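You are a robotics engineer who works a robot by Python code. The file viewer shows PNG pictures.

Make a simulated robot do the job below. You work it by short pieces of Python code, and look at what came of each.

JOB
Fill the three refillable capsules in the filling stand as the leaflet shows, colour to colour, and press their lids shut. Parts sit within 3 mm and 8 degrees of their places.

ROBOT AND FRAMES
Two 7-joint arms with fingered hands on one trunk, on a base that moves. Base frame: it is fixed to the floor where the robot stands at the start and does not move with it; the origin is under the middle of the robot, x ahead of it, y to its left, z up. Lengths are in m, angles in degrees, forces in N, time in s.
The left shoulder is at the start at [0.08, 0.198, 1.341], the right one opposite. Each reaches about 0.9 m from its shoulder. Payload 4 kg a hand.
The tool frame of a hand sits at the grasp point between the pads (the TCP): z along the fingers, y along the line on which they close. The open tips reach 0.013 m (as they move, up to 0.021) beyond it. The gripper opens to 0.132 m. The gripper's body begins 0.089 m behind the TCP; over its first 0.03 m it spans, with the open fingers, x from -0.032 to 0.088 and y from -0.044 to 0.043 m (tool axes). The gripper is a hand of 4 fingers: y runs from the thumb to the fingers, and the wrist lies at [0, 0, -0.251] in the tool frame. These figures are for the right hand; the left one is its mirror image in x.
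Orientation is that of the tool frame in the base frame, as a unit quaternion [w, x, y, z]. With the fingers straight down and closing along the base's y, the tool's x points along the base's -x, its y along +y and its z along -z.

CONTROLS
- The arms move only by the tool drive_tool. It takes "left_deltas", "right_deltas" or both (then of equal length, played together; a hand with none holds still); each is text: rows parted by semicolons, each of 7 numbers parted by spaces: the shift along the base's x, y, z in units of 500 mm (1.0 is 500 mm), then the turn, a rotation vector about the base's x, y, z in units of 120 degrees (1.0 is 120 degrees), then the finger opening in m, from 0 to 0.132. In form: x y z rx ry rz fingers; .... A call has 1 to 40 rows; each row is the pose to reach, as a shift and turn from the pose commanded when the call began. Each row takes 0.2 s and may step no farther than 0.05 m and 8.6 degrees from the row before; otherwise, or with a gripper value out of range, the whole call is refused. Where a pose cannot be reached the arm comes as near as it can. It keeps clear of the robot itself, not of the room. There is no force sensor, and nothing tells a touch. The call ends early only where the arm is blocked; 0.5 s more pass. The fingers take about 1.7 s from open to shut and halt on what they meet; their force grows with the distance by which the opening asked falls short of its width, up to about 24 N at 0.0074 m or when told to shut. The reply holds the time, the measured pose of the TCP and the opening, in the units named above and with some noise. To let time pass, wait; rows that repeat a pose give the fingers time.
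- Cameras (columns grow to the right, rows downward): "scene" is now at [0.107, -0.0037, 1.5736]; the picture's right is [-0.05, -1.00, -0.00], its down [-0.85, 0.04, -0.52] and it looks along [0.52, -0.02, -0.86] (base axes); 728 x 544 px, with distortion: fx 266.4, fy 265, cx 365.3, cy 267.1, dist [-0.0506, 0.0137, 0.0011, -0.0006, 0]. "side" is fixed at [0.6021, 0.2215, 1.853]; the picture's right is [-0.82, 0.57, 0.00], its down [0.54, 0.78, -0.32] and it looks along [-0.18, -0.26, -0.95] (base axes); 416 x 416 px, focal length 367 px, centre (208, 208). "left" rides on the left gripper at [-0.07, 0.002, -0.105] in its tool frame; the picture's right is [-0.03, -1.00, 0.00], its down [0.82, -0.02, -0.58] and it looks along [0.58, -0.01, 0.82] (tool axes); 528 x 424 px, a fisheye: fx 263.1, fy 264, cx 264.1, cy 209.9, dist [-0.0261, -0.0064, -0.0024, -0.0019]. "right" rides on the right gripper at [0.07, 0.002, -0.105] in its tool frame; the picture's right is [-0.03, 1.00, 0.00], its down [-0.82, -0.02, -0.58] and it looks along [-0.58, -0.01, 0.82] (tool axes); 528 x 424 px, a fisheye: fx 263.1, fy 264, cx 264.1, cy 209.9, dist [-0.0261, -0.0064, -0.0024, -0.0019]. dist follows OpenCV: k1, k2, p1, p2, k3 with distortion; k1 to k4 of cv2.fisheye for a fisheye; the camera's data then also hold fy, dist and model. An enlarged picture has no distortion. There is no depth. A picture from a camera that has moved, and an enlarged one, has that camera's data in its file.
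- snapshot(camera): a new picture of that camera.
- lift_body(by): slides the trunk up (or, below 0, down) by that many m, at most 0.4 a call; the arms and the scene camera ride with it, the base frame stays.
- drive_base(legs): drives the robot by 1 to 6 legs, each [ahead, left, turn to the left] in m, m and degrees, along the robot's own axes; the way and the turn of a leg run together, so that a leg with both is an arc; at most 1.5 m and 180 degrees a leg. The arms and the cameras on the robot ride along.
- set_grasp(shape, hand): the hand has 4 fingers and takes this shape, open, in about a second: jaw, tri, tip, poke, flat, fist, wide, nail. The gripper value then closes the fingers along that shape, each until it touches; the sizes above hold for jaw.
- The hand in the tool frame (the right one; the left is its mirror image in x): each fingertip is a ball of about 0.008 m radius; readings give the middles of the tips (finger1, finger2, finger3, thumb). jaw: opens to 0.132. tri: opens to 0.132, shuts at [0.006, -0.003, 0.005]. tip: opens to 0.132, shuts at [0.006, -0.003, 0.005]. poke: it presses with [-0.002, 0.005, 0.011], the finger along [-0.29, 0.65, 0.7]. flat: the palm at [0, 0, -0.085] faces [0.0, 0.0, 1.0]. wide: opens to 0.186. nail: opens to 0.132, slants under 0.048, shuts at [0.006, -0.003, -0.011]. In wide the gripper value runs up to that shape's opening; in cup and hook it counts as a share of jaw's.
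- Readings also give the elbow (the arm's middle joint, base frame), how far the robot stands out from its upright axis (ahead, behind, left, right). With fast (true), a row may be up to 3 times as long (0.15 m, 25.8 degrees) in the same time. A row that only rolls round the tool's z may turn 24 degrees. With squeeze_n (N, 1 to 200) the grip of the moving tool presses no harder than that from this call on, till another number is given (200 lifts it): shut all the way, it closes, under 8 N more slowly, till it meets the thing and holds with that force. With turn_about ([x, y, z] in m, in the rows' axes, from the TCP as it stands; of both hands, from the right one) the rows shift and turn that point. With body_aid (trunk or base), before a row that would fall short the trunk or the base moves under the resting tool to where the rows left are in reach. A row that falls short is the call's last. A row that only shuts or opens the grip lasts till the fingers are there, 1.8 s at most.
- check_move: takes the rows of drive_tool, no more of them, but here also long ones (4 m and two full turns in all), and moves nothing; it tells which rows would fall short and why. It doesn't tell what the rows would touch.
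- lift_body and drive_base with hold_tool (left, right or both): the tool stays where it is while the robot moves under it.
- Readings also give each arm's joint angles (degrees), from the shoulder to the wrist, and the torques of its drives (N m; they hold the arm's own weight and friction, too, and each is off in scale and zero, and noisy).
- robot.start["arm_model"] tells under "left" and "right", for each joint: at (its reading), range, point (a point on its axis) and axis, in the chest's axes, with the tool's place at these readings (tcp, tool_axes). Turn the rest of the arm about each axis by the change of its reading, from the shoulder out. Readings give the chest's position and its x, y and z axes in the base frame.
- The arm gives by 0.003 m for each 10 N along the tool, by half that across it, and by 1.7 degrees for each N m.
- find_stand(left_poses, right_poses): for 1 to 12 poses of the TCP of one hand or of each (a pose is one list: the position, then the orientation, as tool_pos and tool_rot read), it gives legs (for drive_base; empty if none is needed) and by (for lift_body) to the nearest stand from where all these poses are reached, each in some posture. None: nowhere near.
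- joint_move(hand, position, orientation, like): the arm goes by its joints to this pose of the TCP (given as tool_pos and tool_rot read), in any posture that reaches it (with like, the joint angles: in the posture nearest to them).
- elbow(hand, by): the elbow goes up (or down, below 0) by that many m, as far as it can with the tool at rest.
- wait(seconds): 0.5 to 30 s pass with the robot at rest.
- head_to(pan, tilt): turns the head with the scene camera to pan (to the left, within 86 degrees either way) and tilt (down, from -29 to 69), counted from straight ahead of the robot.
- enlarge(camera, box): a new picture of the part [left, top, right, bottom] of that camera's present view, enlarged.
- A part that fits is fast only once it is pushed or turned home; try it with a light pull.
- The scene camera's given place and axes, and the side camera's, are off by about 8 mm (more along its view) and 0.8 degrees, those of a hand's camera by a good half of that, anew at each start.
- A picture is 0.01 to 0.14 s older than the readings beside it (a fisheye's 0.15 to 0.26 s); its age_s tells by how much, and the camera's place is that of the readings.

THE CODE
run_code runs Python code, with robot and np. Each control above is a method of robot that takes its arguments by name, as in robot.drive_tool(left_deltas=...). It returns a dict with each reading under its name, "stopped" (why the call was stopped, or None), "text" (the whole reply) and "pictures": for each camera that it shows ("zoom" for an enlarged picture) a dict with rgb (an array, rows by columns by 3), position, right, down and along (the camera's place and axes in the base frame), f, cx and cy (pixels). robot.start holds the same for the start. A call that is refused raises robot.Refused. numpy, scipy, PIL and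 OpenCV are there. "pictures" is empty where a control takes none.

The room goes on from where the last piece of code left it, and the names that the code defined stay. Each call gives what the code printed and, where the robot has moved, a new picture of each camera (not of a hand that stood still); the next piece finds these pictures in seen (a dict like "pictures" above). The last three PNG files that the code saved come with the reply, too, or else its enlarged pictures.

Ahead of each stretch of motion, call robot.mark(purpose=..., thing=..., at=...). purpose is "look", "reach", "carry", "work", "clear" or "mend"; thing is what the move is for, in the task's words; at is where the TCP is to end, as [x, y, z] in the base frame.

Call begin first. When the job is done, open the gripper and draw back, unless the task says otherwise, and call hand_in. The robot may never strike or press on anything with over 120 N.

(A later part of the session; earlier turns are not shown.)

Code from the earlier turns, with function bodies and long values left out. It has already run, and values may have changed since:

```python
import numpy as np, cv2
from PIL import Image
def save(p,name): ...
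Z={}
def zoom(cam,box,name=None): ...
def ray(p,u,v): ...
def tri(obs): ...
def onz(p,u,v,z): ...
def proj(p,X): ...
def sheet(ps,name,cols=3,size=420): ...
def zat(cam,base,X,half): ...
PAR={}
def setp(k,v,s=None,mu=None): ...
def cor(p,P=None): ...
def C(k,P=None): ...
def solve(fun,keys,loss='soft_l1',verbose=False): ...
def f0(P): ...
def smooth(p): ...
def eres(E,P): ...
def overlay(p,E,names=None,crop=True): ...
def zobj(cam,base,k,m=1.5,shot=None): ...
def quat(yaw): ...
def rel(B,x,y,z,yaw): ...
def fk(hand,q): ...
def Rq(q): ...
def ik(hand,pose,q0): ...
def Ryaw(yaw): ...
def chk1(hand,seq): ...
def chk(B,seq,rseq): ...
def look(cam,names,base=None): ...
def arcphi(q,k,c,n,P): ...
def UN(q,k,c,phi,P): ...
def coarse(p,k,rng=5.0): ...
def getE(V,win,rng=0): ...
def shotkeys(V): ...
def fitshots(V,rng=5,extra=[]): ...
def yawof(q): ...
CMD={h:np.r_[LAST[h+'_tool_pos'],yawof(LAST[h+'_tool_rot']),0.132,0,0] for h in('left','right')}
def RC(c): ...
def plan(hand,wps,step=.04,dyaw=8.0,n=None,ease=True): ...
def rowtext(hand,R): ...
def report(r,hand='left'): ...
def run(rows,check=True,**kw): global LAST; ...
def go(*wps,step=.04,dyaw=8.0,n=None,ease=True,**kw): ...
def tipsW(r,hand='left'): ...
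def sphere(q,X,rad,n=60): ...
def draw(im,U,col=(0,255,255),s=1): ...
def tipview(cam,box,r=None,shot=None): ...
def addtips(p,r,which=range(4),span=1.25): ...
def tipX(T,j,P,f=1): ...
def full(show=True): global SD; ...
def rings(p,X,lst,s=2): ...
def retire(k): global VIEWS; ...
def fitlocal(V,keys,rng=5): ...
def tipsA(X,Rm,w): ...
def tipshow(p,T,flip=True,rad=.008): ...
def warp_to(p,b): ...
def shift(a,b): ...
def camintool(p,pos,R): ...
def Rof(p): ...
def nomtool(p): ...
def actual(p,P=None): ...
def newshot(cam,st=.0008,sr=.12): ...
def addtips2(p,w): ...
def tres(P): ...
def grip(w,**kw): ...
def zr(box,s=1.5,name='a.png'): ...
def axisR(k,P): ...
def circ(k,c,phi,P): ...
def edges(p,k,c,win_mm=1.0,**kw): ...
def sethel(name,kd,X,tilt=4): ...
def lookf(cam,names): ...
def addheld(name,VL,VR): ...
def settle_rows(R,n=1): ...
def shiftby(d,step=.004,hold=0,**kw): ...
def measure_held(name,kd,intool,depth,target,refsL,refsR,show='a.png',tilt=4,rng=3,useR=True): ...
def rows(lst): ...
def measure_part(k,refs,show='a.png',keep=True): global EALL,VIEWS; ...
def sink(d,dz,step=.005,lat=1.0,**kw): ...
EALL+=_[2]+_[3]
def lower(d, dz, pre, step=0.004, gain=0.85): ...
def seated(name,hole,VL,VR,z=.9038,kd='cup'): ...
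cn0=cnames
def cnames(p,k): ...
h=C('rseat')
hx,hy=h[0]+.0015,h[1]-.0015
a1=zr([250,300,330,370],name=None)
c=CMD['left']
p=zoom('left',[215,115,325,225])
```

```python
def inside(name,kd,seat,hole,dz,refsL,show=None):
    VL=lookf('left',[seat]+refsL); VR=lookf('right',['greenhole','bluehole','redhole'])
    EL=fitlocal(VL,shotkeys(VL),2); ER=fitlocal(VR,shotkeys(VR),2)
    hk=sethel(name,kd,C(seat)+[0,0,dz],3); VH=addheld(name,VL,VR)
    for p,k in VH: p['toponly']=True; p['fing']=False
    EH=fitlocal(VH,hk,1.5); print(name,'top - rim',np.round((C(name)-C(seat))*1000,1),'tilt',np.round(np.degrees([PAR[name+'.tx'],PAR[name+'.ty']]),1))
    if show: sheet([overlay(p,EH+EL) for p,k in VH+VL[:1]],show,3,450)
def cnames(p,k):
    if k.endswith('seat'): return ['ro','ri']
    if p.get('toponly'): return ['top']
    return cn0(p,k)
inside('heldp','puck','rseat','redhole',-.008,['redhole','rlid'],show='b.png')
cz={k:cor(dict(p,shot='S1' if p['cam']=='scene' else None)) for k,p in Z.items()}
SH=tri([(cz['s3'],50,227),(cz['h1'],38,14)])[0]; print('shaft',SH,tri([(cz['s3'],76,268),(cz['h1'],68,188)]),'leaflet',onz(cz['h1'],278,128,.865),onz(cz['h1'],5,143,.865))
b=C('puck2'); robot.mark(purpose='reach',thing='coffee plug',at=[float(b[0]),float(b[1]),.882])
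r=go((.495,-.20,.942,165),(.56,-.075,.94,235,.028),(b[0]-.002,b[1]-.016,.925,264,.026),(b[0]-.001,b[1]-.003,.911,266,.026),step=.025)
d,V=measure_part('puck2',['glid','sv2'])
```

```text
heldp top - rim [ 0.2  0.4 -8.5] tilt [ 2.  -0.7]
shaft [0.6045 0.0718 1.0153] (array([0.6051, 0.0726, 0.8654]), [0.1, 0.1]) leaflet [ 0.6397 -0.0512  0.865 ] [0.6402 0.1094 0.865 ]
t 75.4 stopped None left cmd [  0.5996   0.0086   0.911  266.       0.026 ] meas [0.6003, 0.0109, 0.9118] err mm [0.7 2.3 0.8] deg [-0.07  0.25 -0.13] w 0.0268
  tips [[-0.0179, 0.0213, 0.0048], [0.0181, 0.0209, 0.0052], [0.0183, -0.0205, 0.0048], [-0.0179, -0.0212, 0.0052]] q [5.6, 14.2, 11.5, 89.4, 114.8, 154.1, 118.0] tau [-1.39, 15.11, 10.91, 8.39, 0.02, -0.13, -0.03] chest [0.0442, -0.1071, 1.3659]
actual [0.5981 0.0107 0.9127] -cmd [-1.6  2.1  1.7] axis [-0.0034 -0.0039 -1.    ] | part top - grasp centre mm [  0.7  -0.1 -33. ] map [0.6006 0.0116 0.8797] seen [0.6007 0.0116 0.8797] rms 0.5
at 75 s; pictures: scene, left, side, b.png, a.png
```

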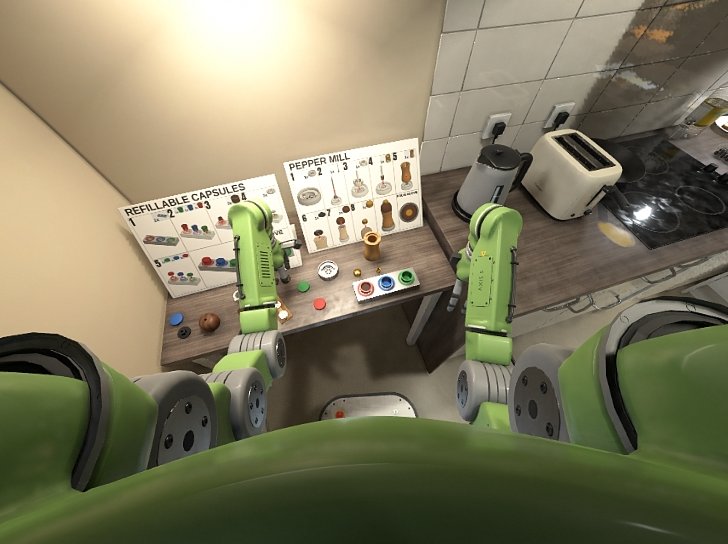

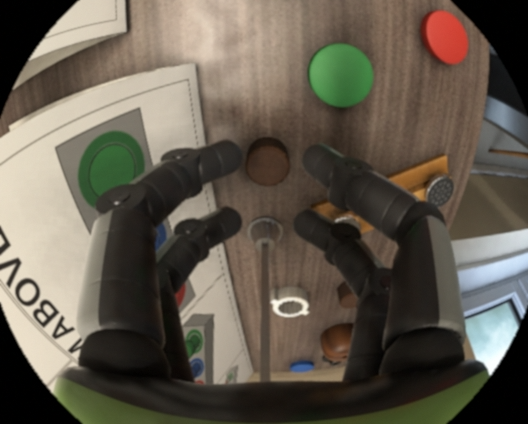

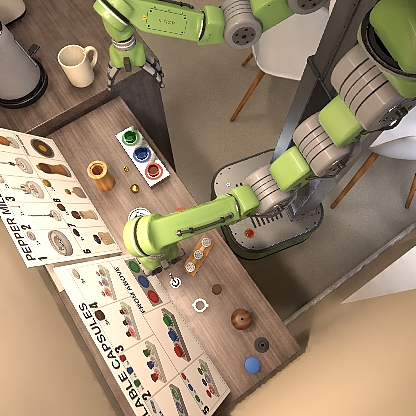

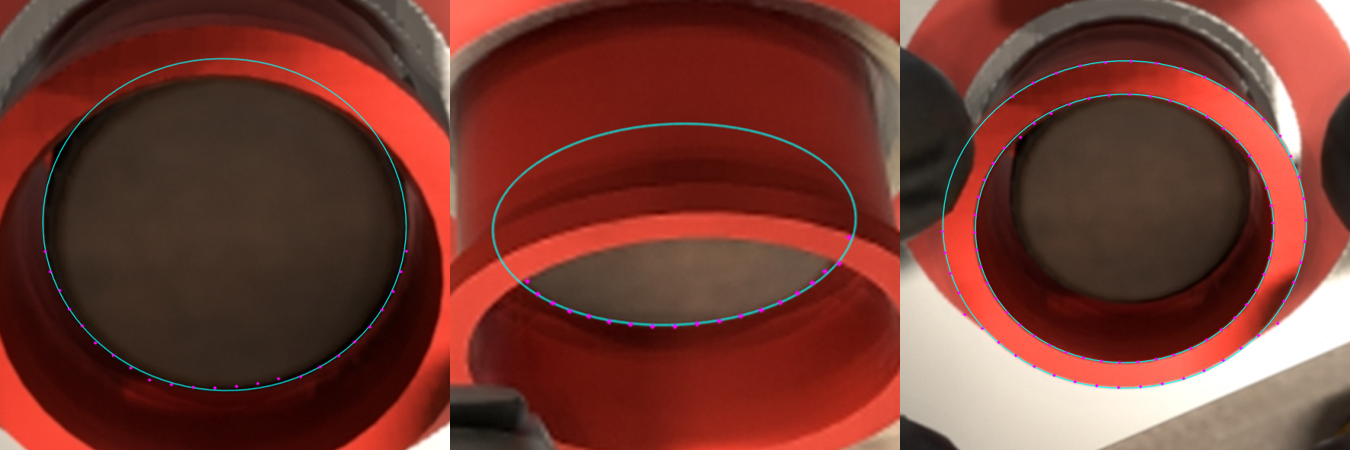

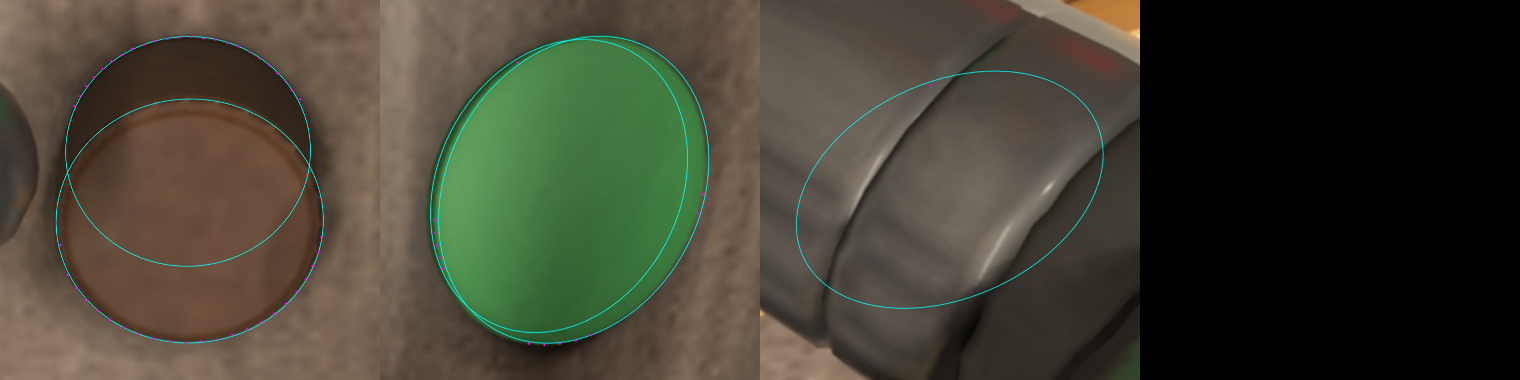

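```python
EALL=[e for e in EALL if len(e['phi'])>3]
r=sink(d,d[2]+.0014,lat=.5,step=.005)
r=grip(0,squeeze_n=8)
retire('puck2'); h=C('bseat')
p1=zoom('left',[200,120,340,260]); save(p1,'a.png')
```

```text
t 77.3 stopped None left cmd [  0.5999   0.0086   0.8794 266.       0.026 ] meas [0.6007, 0.0108, 0.88] err mm [0.8 2.2 0.6] deg [-0.07  0.25 -0.13] w 0.0268
  tips [[-0.0179, 0.0213, 0.0048], [0.0181, 0.0209, 0.0052], [0.0183, -0.0205, 0.0048], [-0.0179, -0.0212, 0.0052]] q [5.6, 15.8, 5.5, 88.8, 124.2, 142.7, 127.4] tau [-1.05, 14.84, 10.44, 8.68, 0.17, -0.2, 0.01] chest [0.0442, -0.1071, 1.3659]
t 78.8 stopped None left cmd [  0.5999   0.0086   0.8794 266.       0.    ] meas [0.6006, 0.0108, 0.8801] err mm [0.7 2.2 0.7] deg [-0.07  0.25 -0.13] w 0.0
  tips [[-0.0186, 0.0065, 0.0046], [0.0177, 0.0069, 0.0052], [0.0177, -0.0057, 0.0052], [-0.0183, -0.0063, 0.005]] q [5.6, 15.8, 5.5, 88.9, 124.2, 142.7, 127.4] tau [-1.18, 15.36, 10.34, 8.1, 0.16, -0.18, 0.06] chest [0.0441, -0.1071, 1.3659]
at 79 s; pictures: scene, left, side, a.png
```

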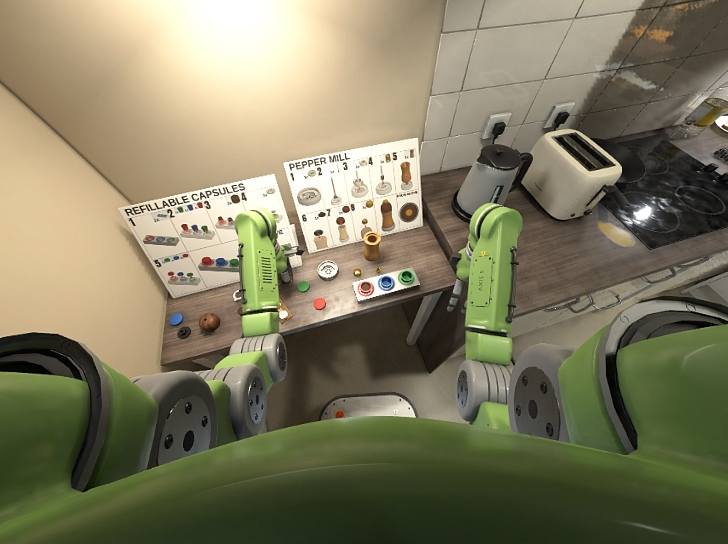

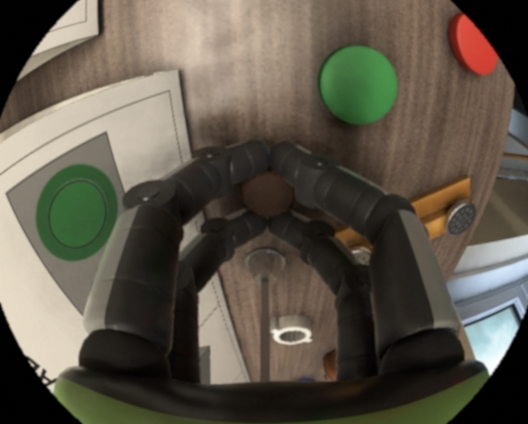

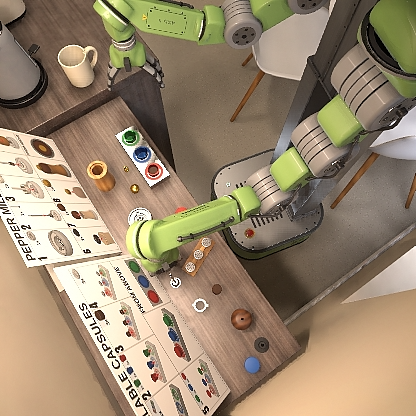

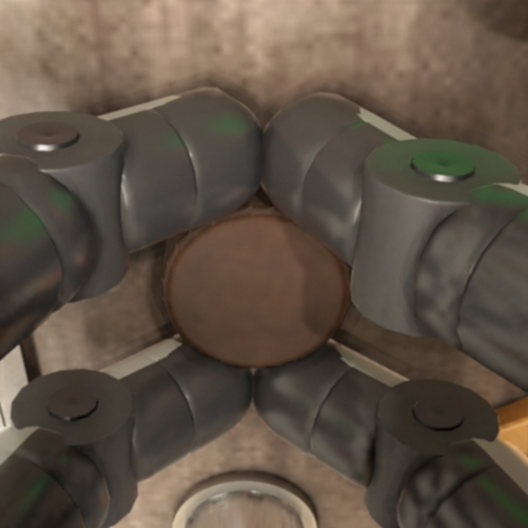

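```python
c=CMD['left']; hx,hy=h[0]+.0015,h[1]-.0015
robot.mark(purpose='carry',thing='coffee plug',at=[float(h[0]),float(h[1]),.92])
r=run({'left':settle_rows(plan('left',[(c[0]-.002,c[1]-.003,.90,266),(c[0]-.015,c[1]-.035,.932,262),(.515,-.15,.948,200),(hx,hy+.01,.942,157),(hx,hy,.9285,155)],step=.03),1)})
d,it,_=measure_held('heldp','puck',[.001,.0024,.002],.018,h,['redhole','rseat','bluehole'],['greenhole','bluehole','gseat'],rng=3)
```

```text
t 83.7 stopped None left cmd [  0.4839  -0.2929   0.9285 155.       0.    ] meas [0.4841, -0.2904, 0.9305] err mm [0.2 2.5 2. ] deg [-0.22  0.05  0.04] w 0.0
  tips [[-0.0186, 0.0065, 0.0046], [0.0182, 0.0058, 0.0058], [0.0174, -0.0055, 0.0054], [-0.0175, -0.005, 0.006]] q [-35.2, 12.9, 31.2, 66.9, 123.2, 143.9, 56.6] tau [-0.82, 16.51, 12.52, 8.43, 0.09, -0.13, -0.03] chest [0.0435, -0.1083, 1.3662]
actual [ 0.4816 -0.2896  0.9319] -cmd [-2.3  3.3  3.4] axis [-0.0024 -0.0042 -1.    ] | held top [ 0.4812 -0.2922  0.9306] tilt [-0.4 -0.6] in tool [0.8 2.5 1.2] | bottom-target mm [-1.  -0.9  8.9] n [13, 0, 16, 24] rms 0.41
at 84 s; pictures: scene, left, side, a.png
```

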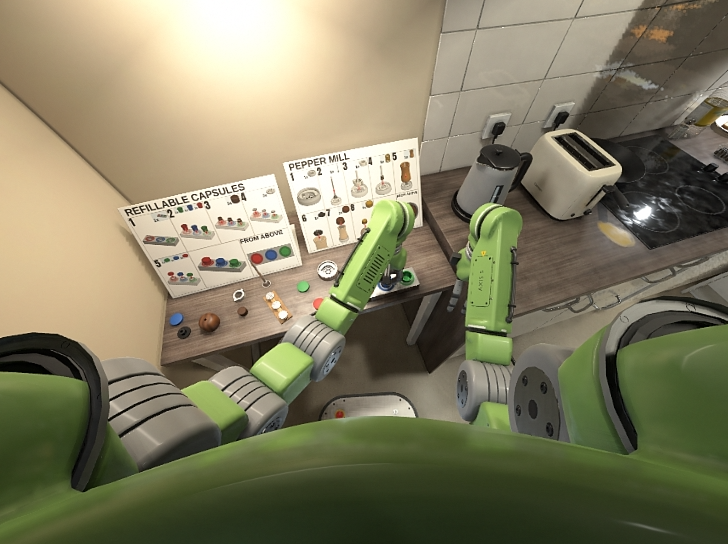

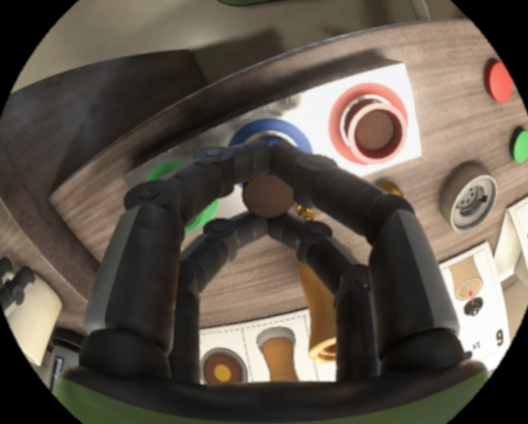

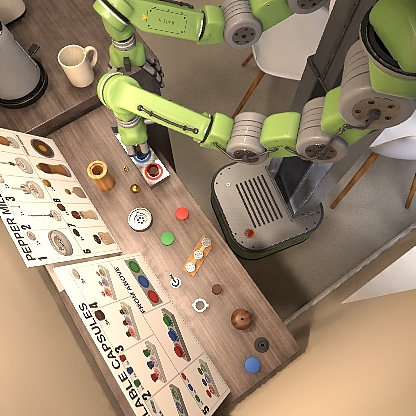

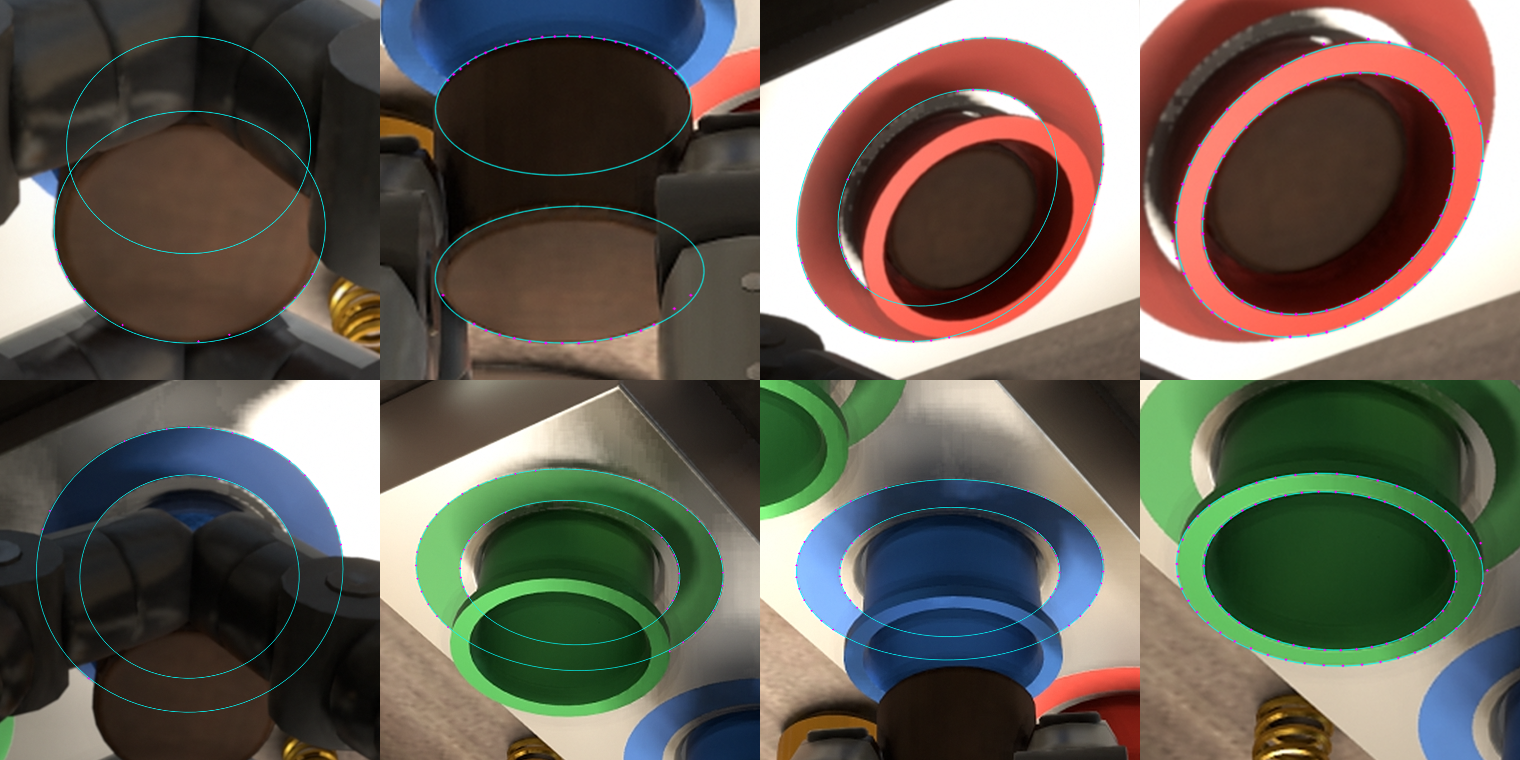

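```python
r=lower([-.0011,-.0009],.0123,.003,step=.003,gain=.6)
d,it,_=measure_held('heldp','puck',[.001,.0025,.0012],.018,h,['redhole','rseat','bluehole'],['greenhole','bluehole','gseat'],rng=2,show=None)
a=zr([225,275,310,350],name='a.png')
```

```text
t 85.2 stopped None left cmd [  0.4846  -0.2923   0.9162 155.       0.    ] meas [0.485, -0.2909, 0.9171] err mm [0.4 1.4 0.9] deg [-0.14 -0.09  0.04] w 0.0
  tips [[-0.0186, 0.0065, 0.0046], [0.0182, 0.0058, 0.0058], [0.0174, -0.0055, 0.0054], [-0.0175, -0.005, 0.006]] q [-35.1, 13.5, 28.5, 67.4, 125.9, 140.3, 59.1] tau [-1.24, 16.96, 12.4, 8.46, 0.17, -0.19, 0.03] chest [0.0436, -0.1084, 1.3662]
actual [ 0.4822 -0.2879  0.9192] -cmd [-2.4  4.5  3. ] axis [-0.0039 -0.0043 -1.    ] | held top [ 0.4822 -0.2903  0.9186] tilt [-2.6  3.2] in tool [1.  2.2 0.6] | bottom-target mm [-1.2  0.2 -3.1] n [10, 0, 14, 12] rms 0.71
at 85 s; pictures: scene, left, side, a.png
```

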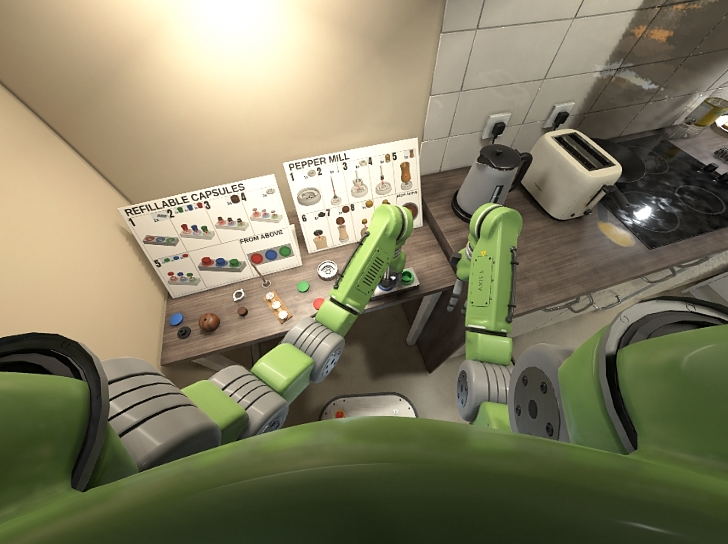

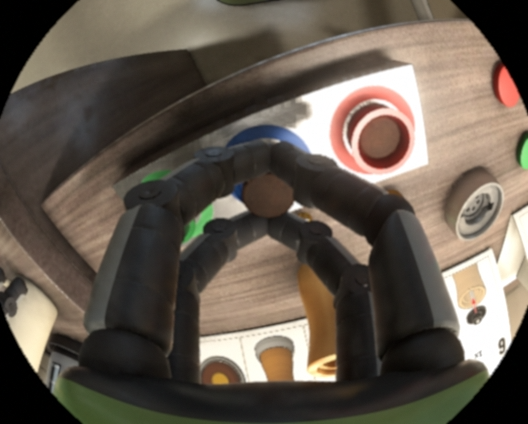

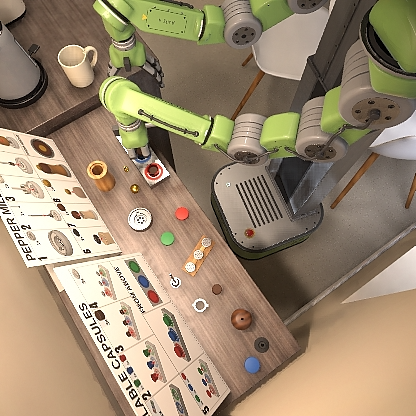

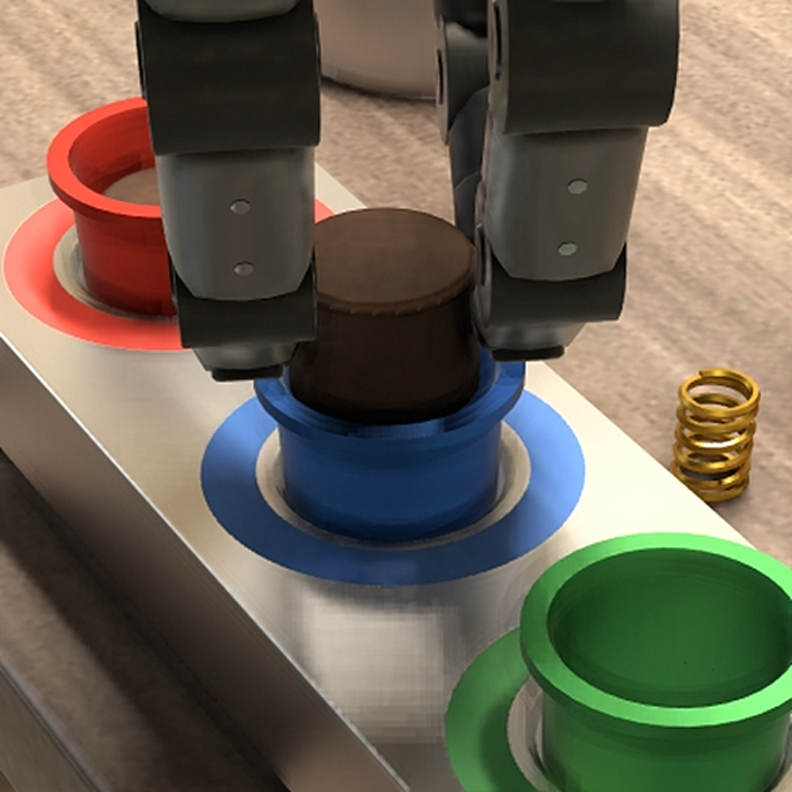

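```python
def letgo(thing,w=.026,dz0=-.0005):
    c=CMD['left']; robot.mark(purpose='clear',thing=thing,at=[float(c[0]),float(c[1]),float(c[2]+.012)])
    return run({'left':rows([(0,0,dz0,.004),(0,0,dz0,.008),(0,0,dz0,.013),(0,0,.001,.02),(0,0,.005,w),(0,0,.012,w)])})
r=letgo('coffee plug',.03)
inside('heldp','puck','bseat','bluehole',-.0085,['redhole','rseat'],show='b.png')
ok=abs(C('heldp')[2]-C('bseat')[2]+.0085)<.0012
if ok:
    b=C('puck3'); robot.mark(purpose='reach',thing='coffee plug',at=[float(b[0]),float(b[1]),.882])
    r=go((.486,-.255,.944,156),(.497,-.03,.946,163),(b[0]-.003,b[1]-.016,.932,168),(b[0]-.001,b[1]-.003,.911,168),step=.04)
    d,V=measure_part('puck3',['blid','sv3'])
```

```text
t 87.5 stopped None left cmd [  0.4846  -0.2923   0.9282 155.       0.03  ] meas [0.4843, -0.2914, 0.9303] err mm [-0.3  0.9  2.1] deg [-0.22  0.05  0.04] w 0.0312
  tips [[-0.0172, 0.0233, 0.0044], [0.0185, 0.0234, 0.0049], [0.018, -0.0221, 0.0051], [-0.0179, -0.023, 0.0043]] q [-35.1, 13.2, 30.7, 66.9, 123.7, 143.3, 56.9] tau [-1.23, 17.21, 12.09, 8.04, 0.04, -0.14, -0.03] chest [0.0435, -0.1084, 1.3662]
heldp top - rim [ 0.4  0.3 -8.5] tilt [ 2.5 -0.2]
t 91.4 stopped None left cmd [  0.5237   0.1475   0.911  168.       0.03  ] meas [0.5232, 0.1493, 0.9133] err mm [-0.5  1.8  2.3] deg [-0.01 -0.11 -0.17] w 0.0313
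  tips [[-0.0172, 0.0233, 0.0044], [0.0185, 0.0234, 0.0049], [0.018, -0.0221, 0.0051], [-0.0179, -0.023, 0.0043]] q [26.1, -18.3, 51.4, 78.5, 122.4, 144.9, 7.2] tau [-1.15, 10.17, 11.79, 8.38, 0.0, -0.09, -0.05] chest [0.0435, -0.1067, 1.3662]
actual [0.5231 0.1533 0.9134] -cmd [-0.6  5.8  2.4] axis [ 0.0023 -0.001  -1.    ] | part top - grasp centre mm [  0.9  -0.7 -33.7] map [0.5247 0.1505 0.8797] seen [0.5246 0.1505 0.8797] rms 0.46
at 91 s; pictures: scene, left, side, b.png, a.png
```

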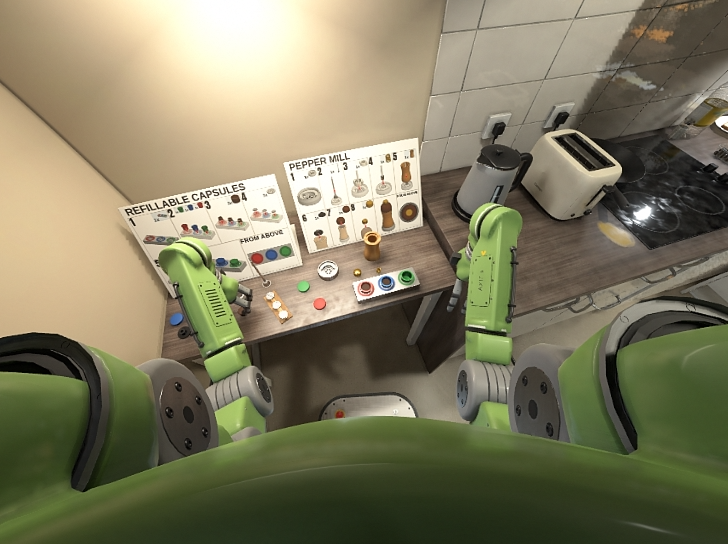

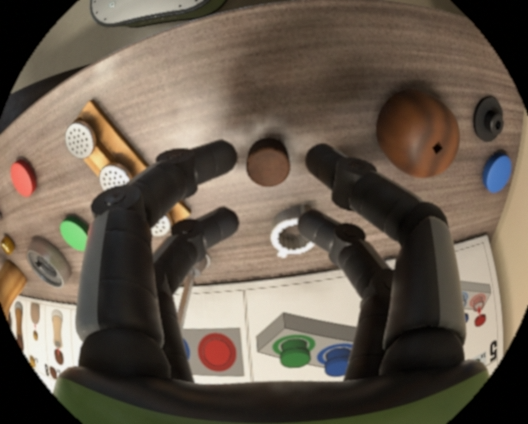

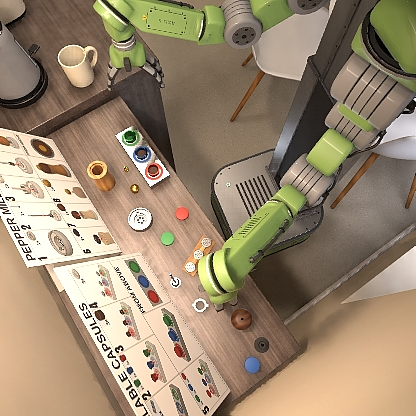

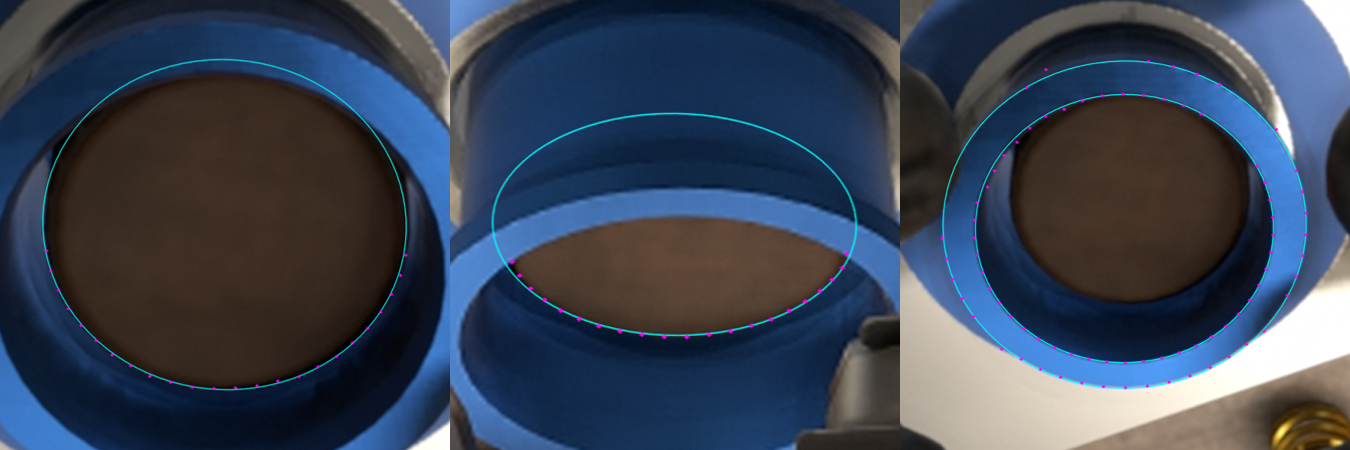

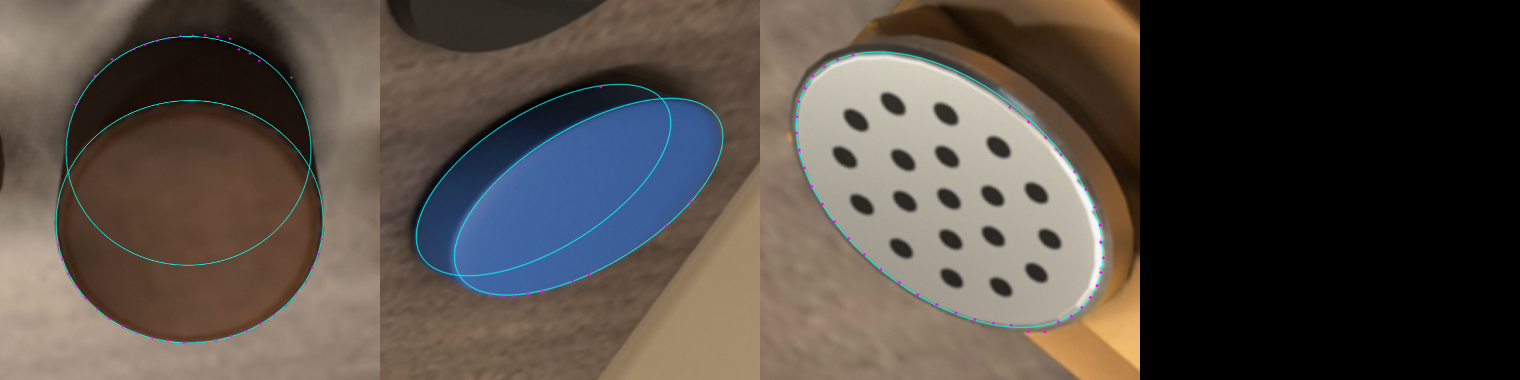

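```python
r=sink(d,d[2]+.0018,lat=.5,step=.005)
r=grip(0,squeeze_n=8)
VL=lookf('left',['sv3','rlid','blid']); fitlocal(VL,shotkeys(VL),3)
VR=lookf('right',['greenhole','bluehole','redhole','rseat','rlid','glid']); fitlocal(VR,shotkeys(VR),3)
b=dict(robot.snapshot(camera='right')['pictures']['right'],cam='right',shot=VR[0][0]['shot'])
u,v=proj(cor(b),C('sv2'))[0]; PRAIL=zoom('right',[int(u-26),int(v-18),int(u+26),int(v+18)]); PRAIL.update(cam='right',shot=b['shot'])
Image.fromarray(cv2.resize(PRAIL['rgb'],None,fx=2,fy=2,interpolation=cv2.INTER_CUBIC)[::-1,::-1]).save('a.png')
PRL=zoom('left',[20,110,140,230]); PRL.update(cam='left',shot=VL[0][0]['shot'])
p1=zoom('left',[200,120,340,260]); sheet([p1,PRL],'b.png',2,700)
```

```text
t 93.2 stopped None left cmd [  0.5241   0.1471   0.8791 168.       0.03  ] meas [0.5238, 0.1487, 0.8804] err mm [-0.3  1.6  1.3] deg [-0.01 -0.11 -0.17] w 0.0313
  tips [[-0.0172, 0.0233, 0.0044], [0.0185, 0.0234, 0.0049], [0.018, -0.0221, 0.0051], [-0.0179, -0.023, 0.0043]] q [25.8, -15.9, 44.0, 79.6, 128.2, 137.3, 13.2] tau [-0.62, 10.35, 11.27, 8.57, 0.09, -0.24, 0.0] chest [0.0435, -0.1066, 1.3662]
t 94.9 stopped None left cmd [  0.5241   0.1471   0.8791 168.       0.    ] meas [0.5231, 0.1486, 0.8804] err mm [-1.   1.5  1.3] deg [-0.01 -0.11 -0.17] w 0.0
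  tips [[-0.0173, 0.0079, 0.0063], [0.0177, 0.0107, 0.005], [0.0185, -0.0086, 0.0055], [-0.0181, -0.0052, 0.0061]] q [25.9, -15.9, 44.1, 79.7, 128.2, 137.3, 13.2] tau [-1.17, 10.06, 11.24, 8.0, 0.02, -0.09, -0.04] chest [0.0434, -0.1067, 1.3662]
at 95 s; pictures: scene, left, side, a.png, b.png
```

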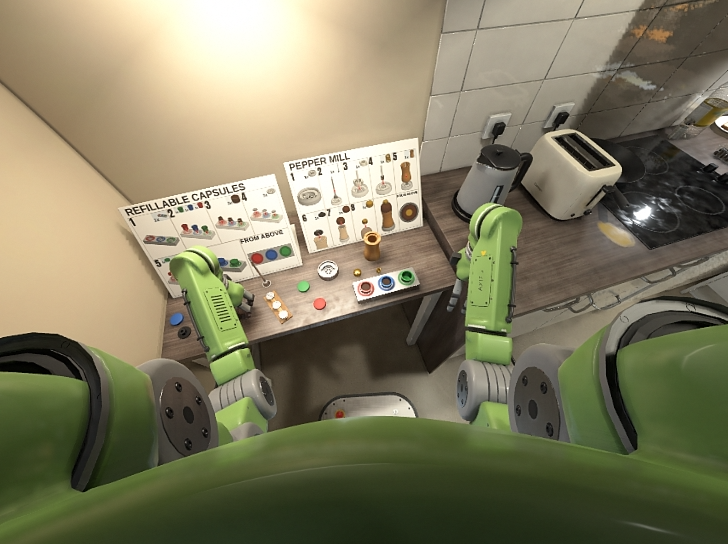

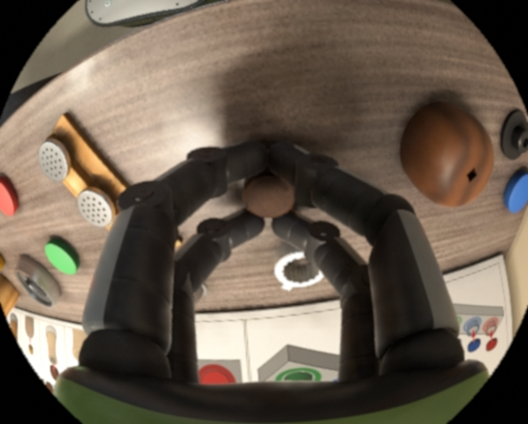

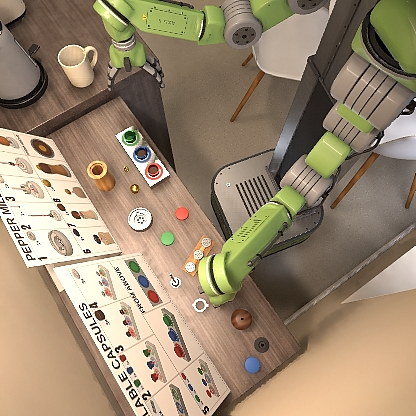

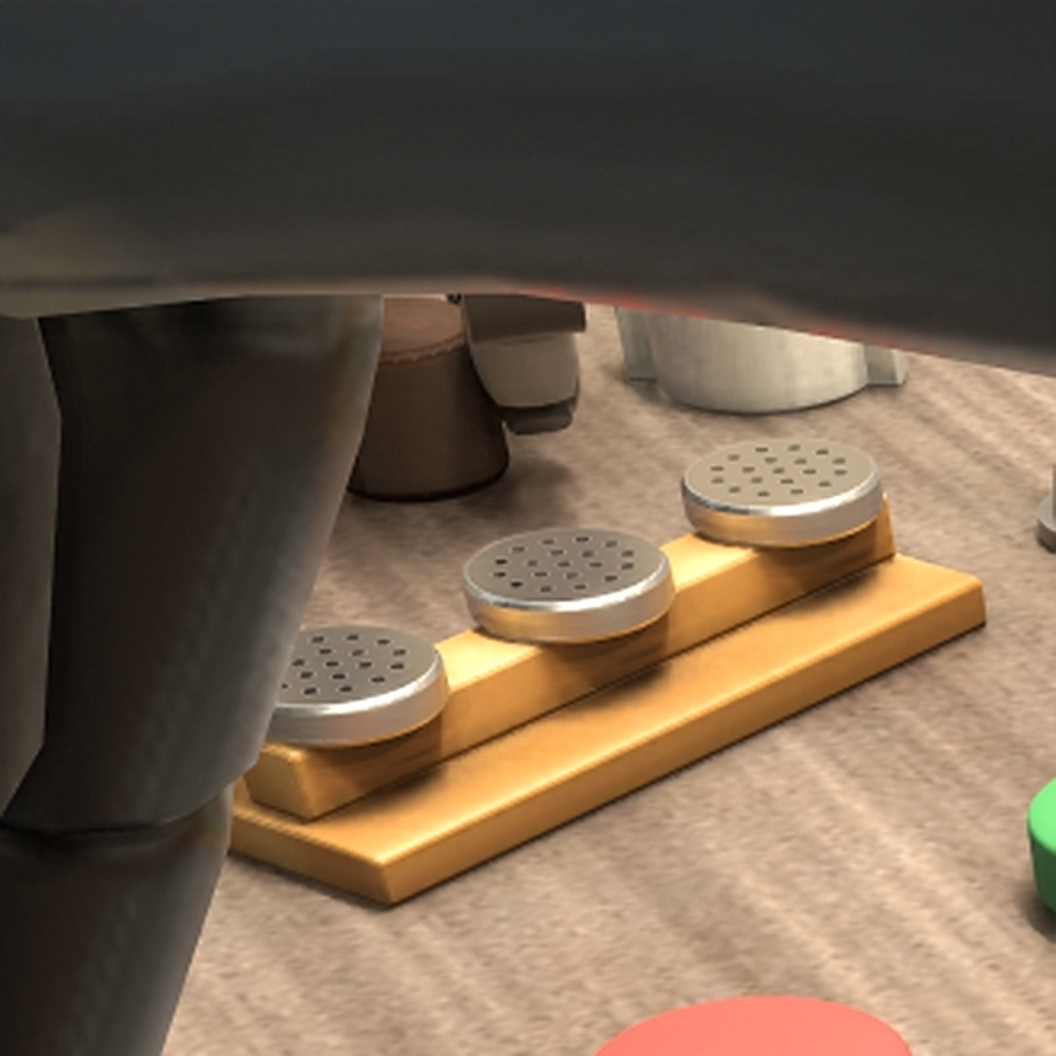

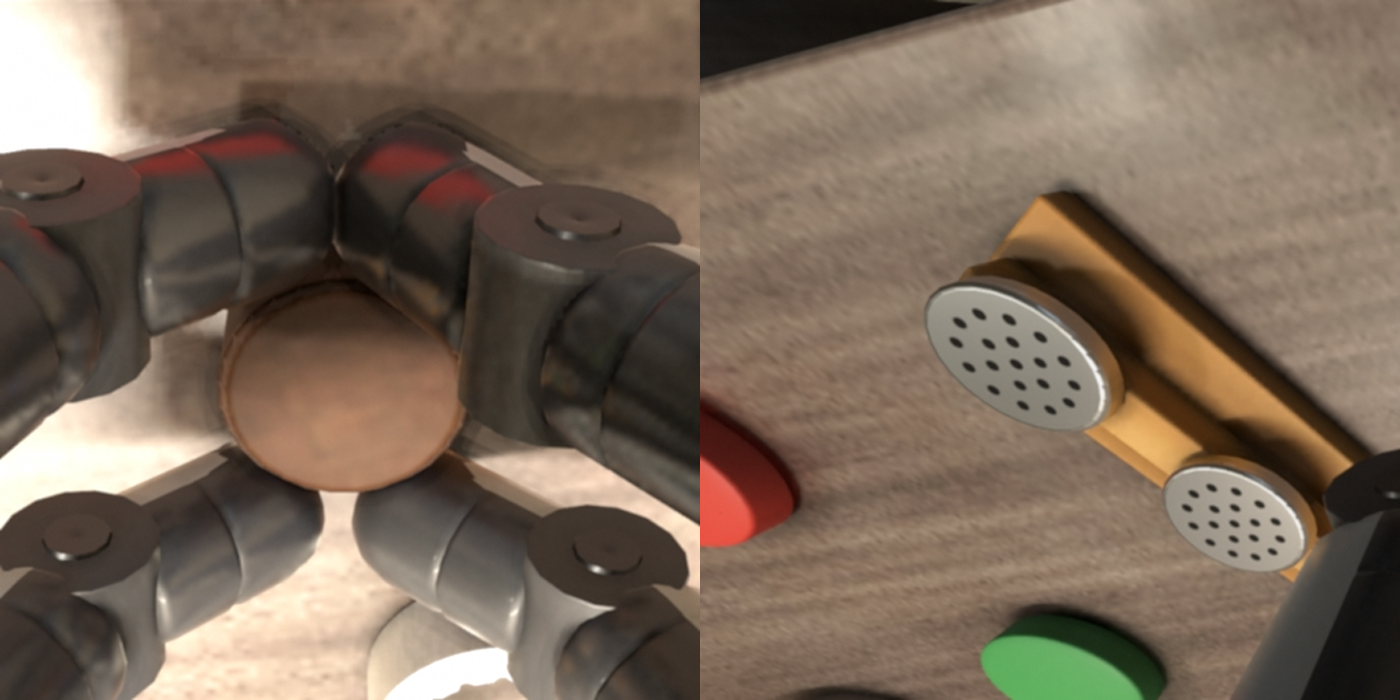

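```python
retire('puck3'); h=C('gseat'); c=CMD['left']; hx,hy=h[0]+.0028,h[1]-.0012
robot.mark(purpose='carry',thing='coffee plug',at=[float(h[0]),float(h[1]),.92])
R1=rows([(0,0,.001,0),(0,0,.005,0)]); c0=CMD['left'].copy(); CMD['left']=R1[-1].copy()
R2=plan('left',[(c[0]-.002,c[1]-.002,.91,168),(.508,.09,.945,166),(.492,-.15,.95,156),(hx,hy+.012,.944,148),(hx,hy,.9285,148)],step=.04); CMD['left']=c0
r=run({'left':settle_rows(np.vstack([R1,R2]),1)})
d,it,_=measure_held('heldp','puck',[.001,.0024,.002],.018,h,['redhole','rseat','bluehole','bseat','greenhole'],['greenhole','redhole','rseat'],rng=3)
```

```text
t 100.0 stopped None left cmd [  0.4853  -0.3593   0.9285 148.       0.    ] meas [0.4849, -0.3584, 0.9311] err mm [-0.4  0.9  2.6] deg [-0.03 -0.11  0.31] w 0.0
  tips [[-0.0181, 0.0078, 0.0051], [0.0176, 0.0059, 0.0043], [0.0187, -0.0059, 0.0041], [-0.0198, -0.0036, 0.0051]] q [-39.9, 29.7, 15.8, 61.6, 129.0, 136.0, 60.2] tau [-0.74, 19.42, 12.73, 8.61, 0.03, -0.08, -0.04] chest [0.0425, -0.1089, 1.3674]
actual [ 0.4833 -0.3562  0.9317] -cmd [-2.   3.1  3.2] axis [-0.0031 -0.0018 -1.    ] | held top [ 0.4828 -0.3593  0.9302] tilt [-0.3  0.1] in tool [1.2 2.9 1.5] | bottom-target mm [ 0.3 -1.2  8.4] n [12, 1, 16, 24] rms 0.57
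at 100 s; pictures: scene, left, side, a.png
```

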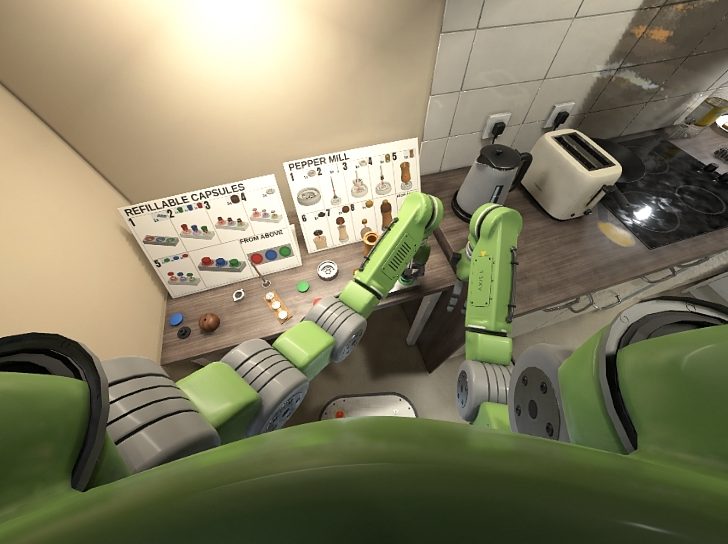

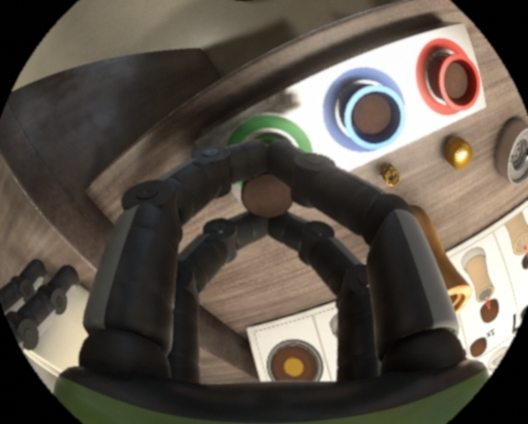

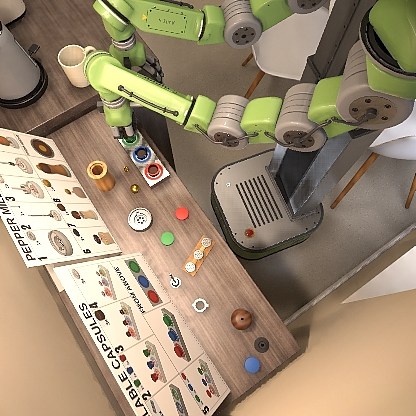

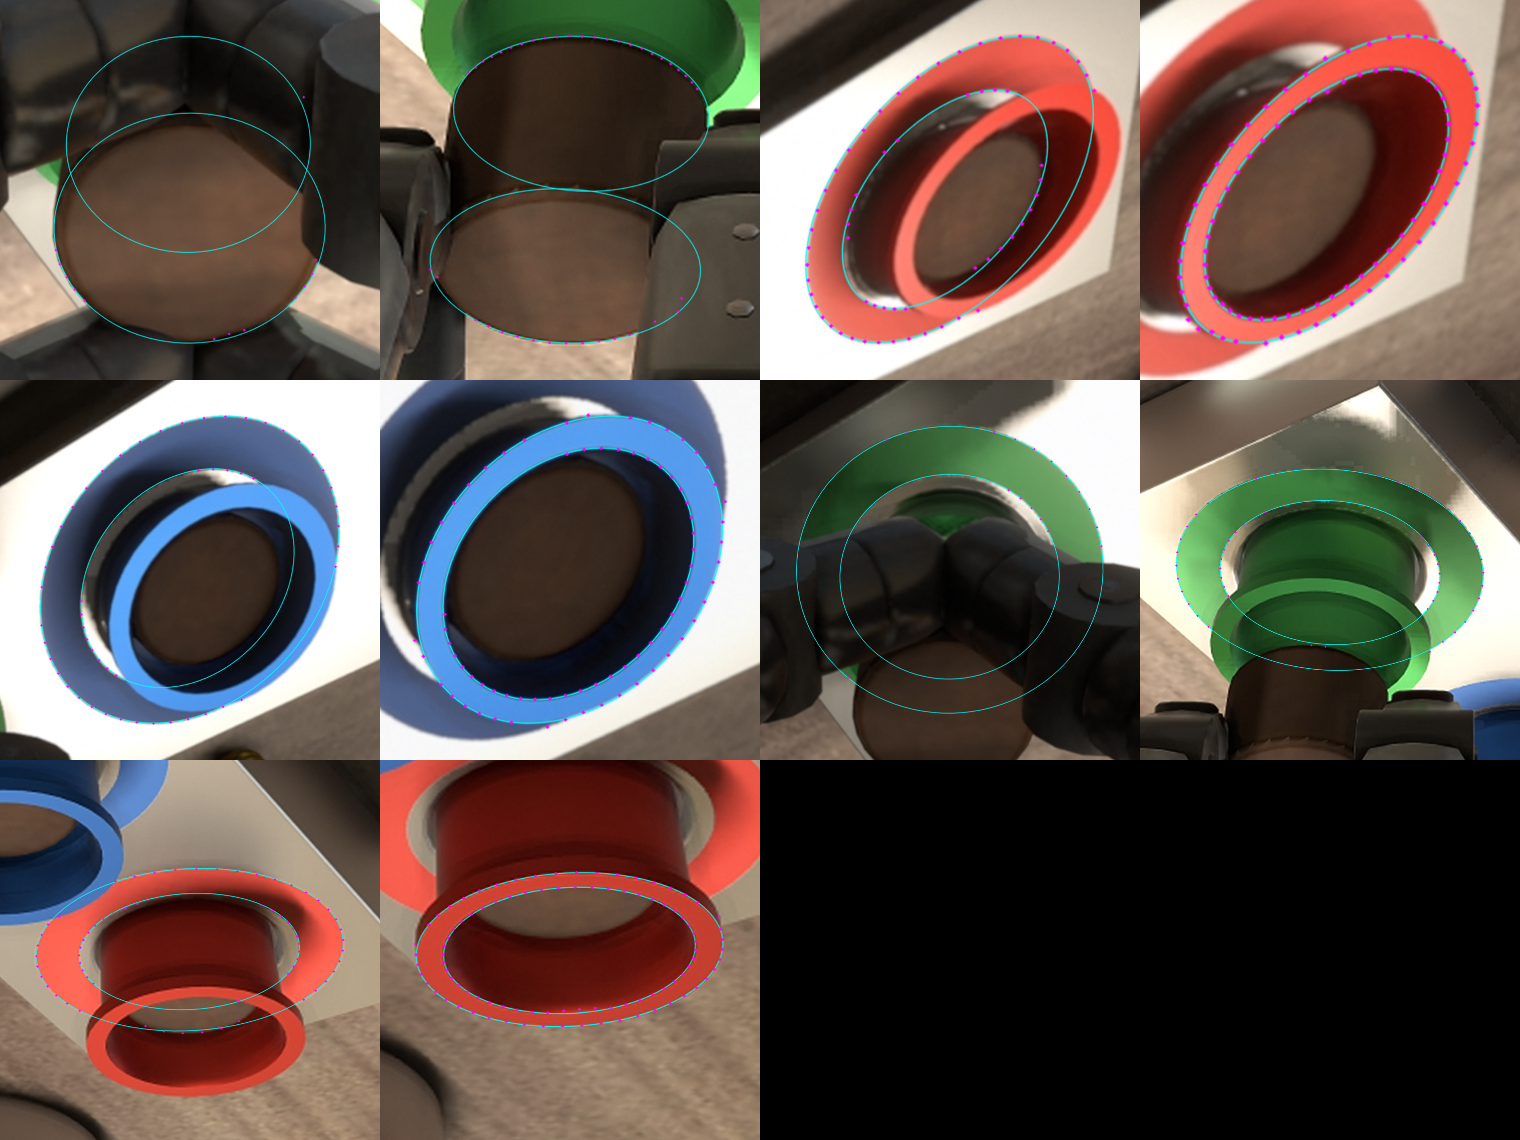

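```python
r=lower([.0003,-.0012],.0121,.003,step=.003,gain=.7)
d,it,_=measure_held('heldp','puck',[.0012,.0029,.0015],.018,h,['bluehole','bseat','rseat'],['greenhole','redhole','rseat'],rng=2,show=None)
a=zr([195,245,290,330],name='a.png')
if np.hypot(*(C('heldp')-h)[:2])<.0018 and d[2]<-.002:
    r=letgo('coffee plug',.03)
    inside('heldp','puck','gseat','greenhole',-.0085,['bluehole','bseat','rseat'],show='b.png')
```

```text
t 101.4 stopped None left cmd [  0.4851  -0.3585   0.9164 148.       0.    ] meas [0.4862, -0.3563, 0.9181] err mm [1.1 2.2 1.7] deg [-0.03 -0.11  0.31] w 0.0
  tips [[-0.0181, 0.0078, 0.0051], [0.0176, 0.0059, 0.0043], [0.0187, -0.0059, 0.0041], [-0.0198, -0.0036, 0.0051]] q [-39.8, 29.8, 14.1, 61.4, 131.1, 132.9, 62.2] tau [-1.16, 20.15, 12.16, 7.94, 0.14, -0.22, 0.03] chest [0.0426, -0.109, 1.3674]
actual [ 0.4839 -0.354   0.9196] -cmd [-1.2  4.5  3.2] axis [-0.0021 -0.0009 -1.    ] | held top [ 0.483  -0.3569  0.9187] tilt [-0.2 -0.7] in tool [0.8 2.9 1. ] | bottom-target mm [ 0.7  1.2 -3.1] n [12, 1, 15, 23] rms 0.81
t 103.8 stopped None left cmd [  0.4851  -0.3585   0.9284 148.       0.03  ] meas [0.4852, -0.3583, 0.9303] err mm [0.1 0.2 1.9] deg [-0.03 -0.11  0.31] w 0.0304
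  tips [[-0.0178, 0.0237, 0.0045], [0.0177, 0.0238, 0.0052], [0.0174, -0.0228, 0.0048], [-0.0191, -0.0234, 0.0048]] q [-39.8, 29.6, 15.7, 61.6, 129.2, 135.8, 60.3] tau [-1.18, 19.97, 12.1, 8.04, 0.05, -0.17, -0.05] chest [0.0425, -0.109, 1.3674]
heldp top - rim [ 0.3 -2.6 -6. ] tilt [-2.3  5.8]
at 104 s; pictures: scene, left, side, a.png, b.png
```

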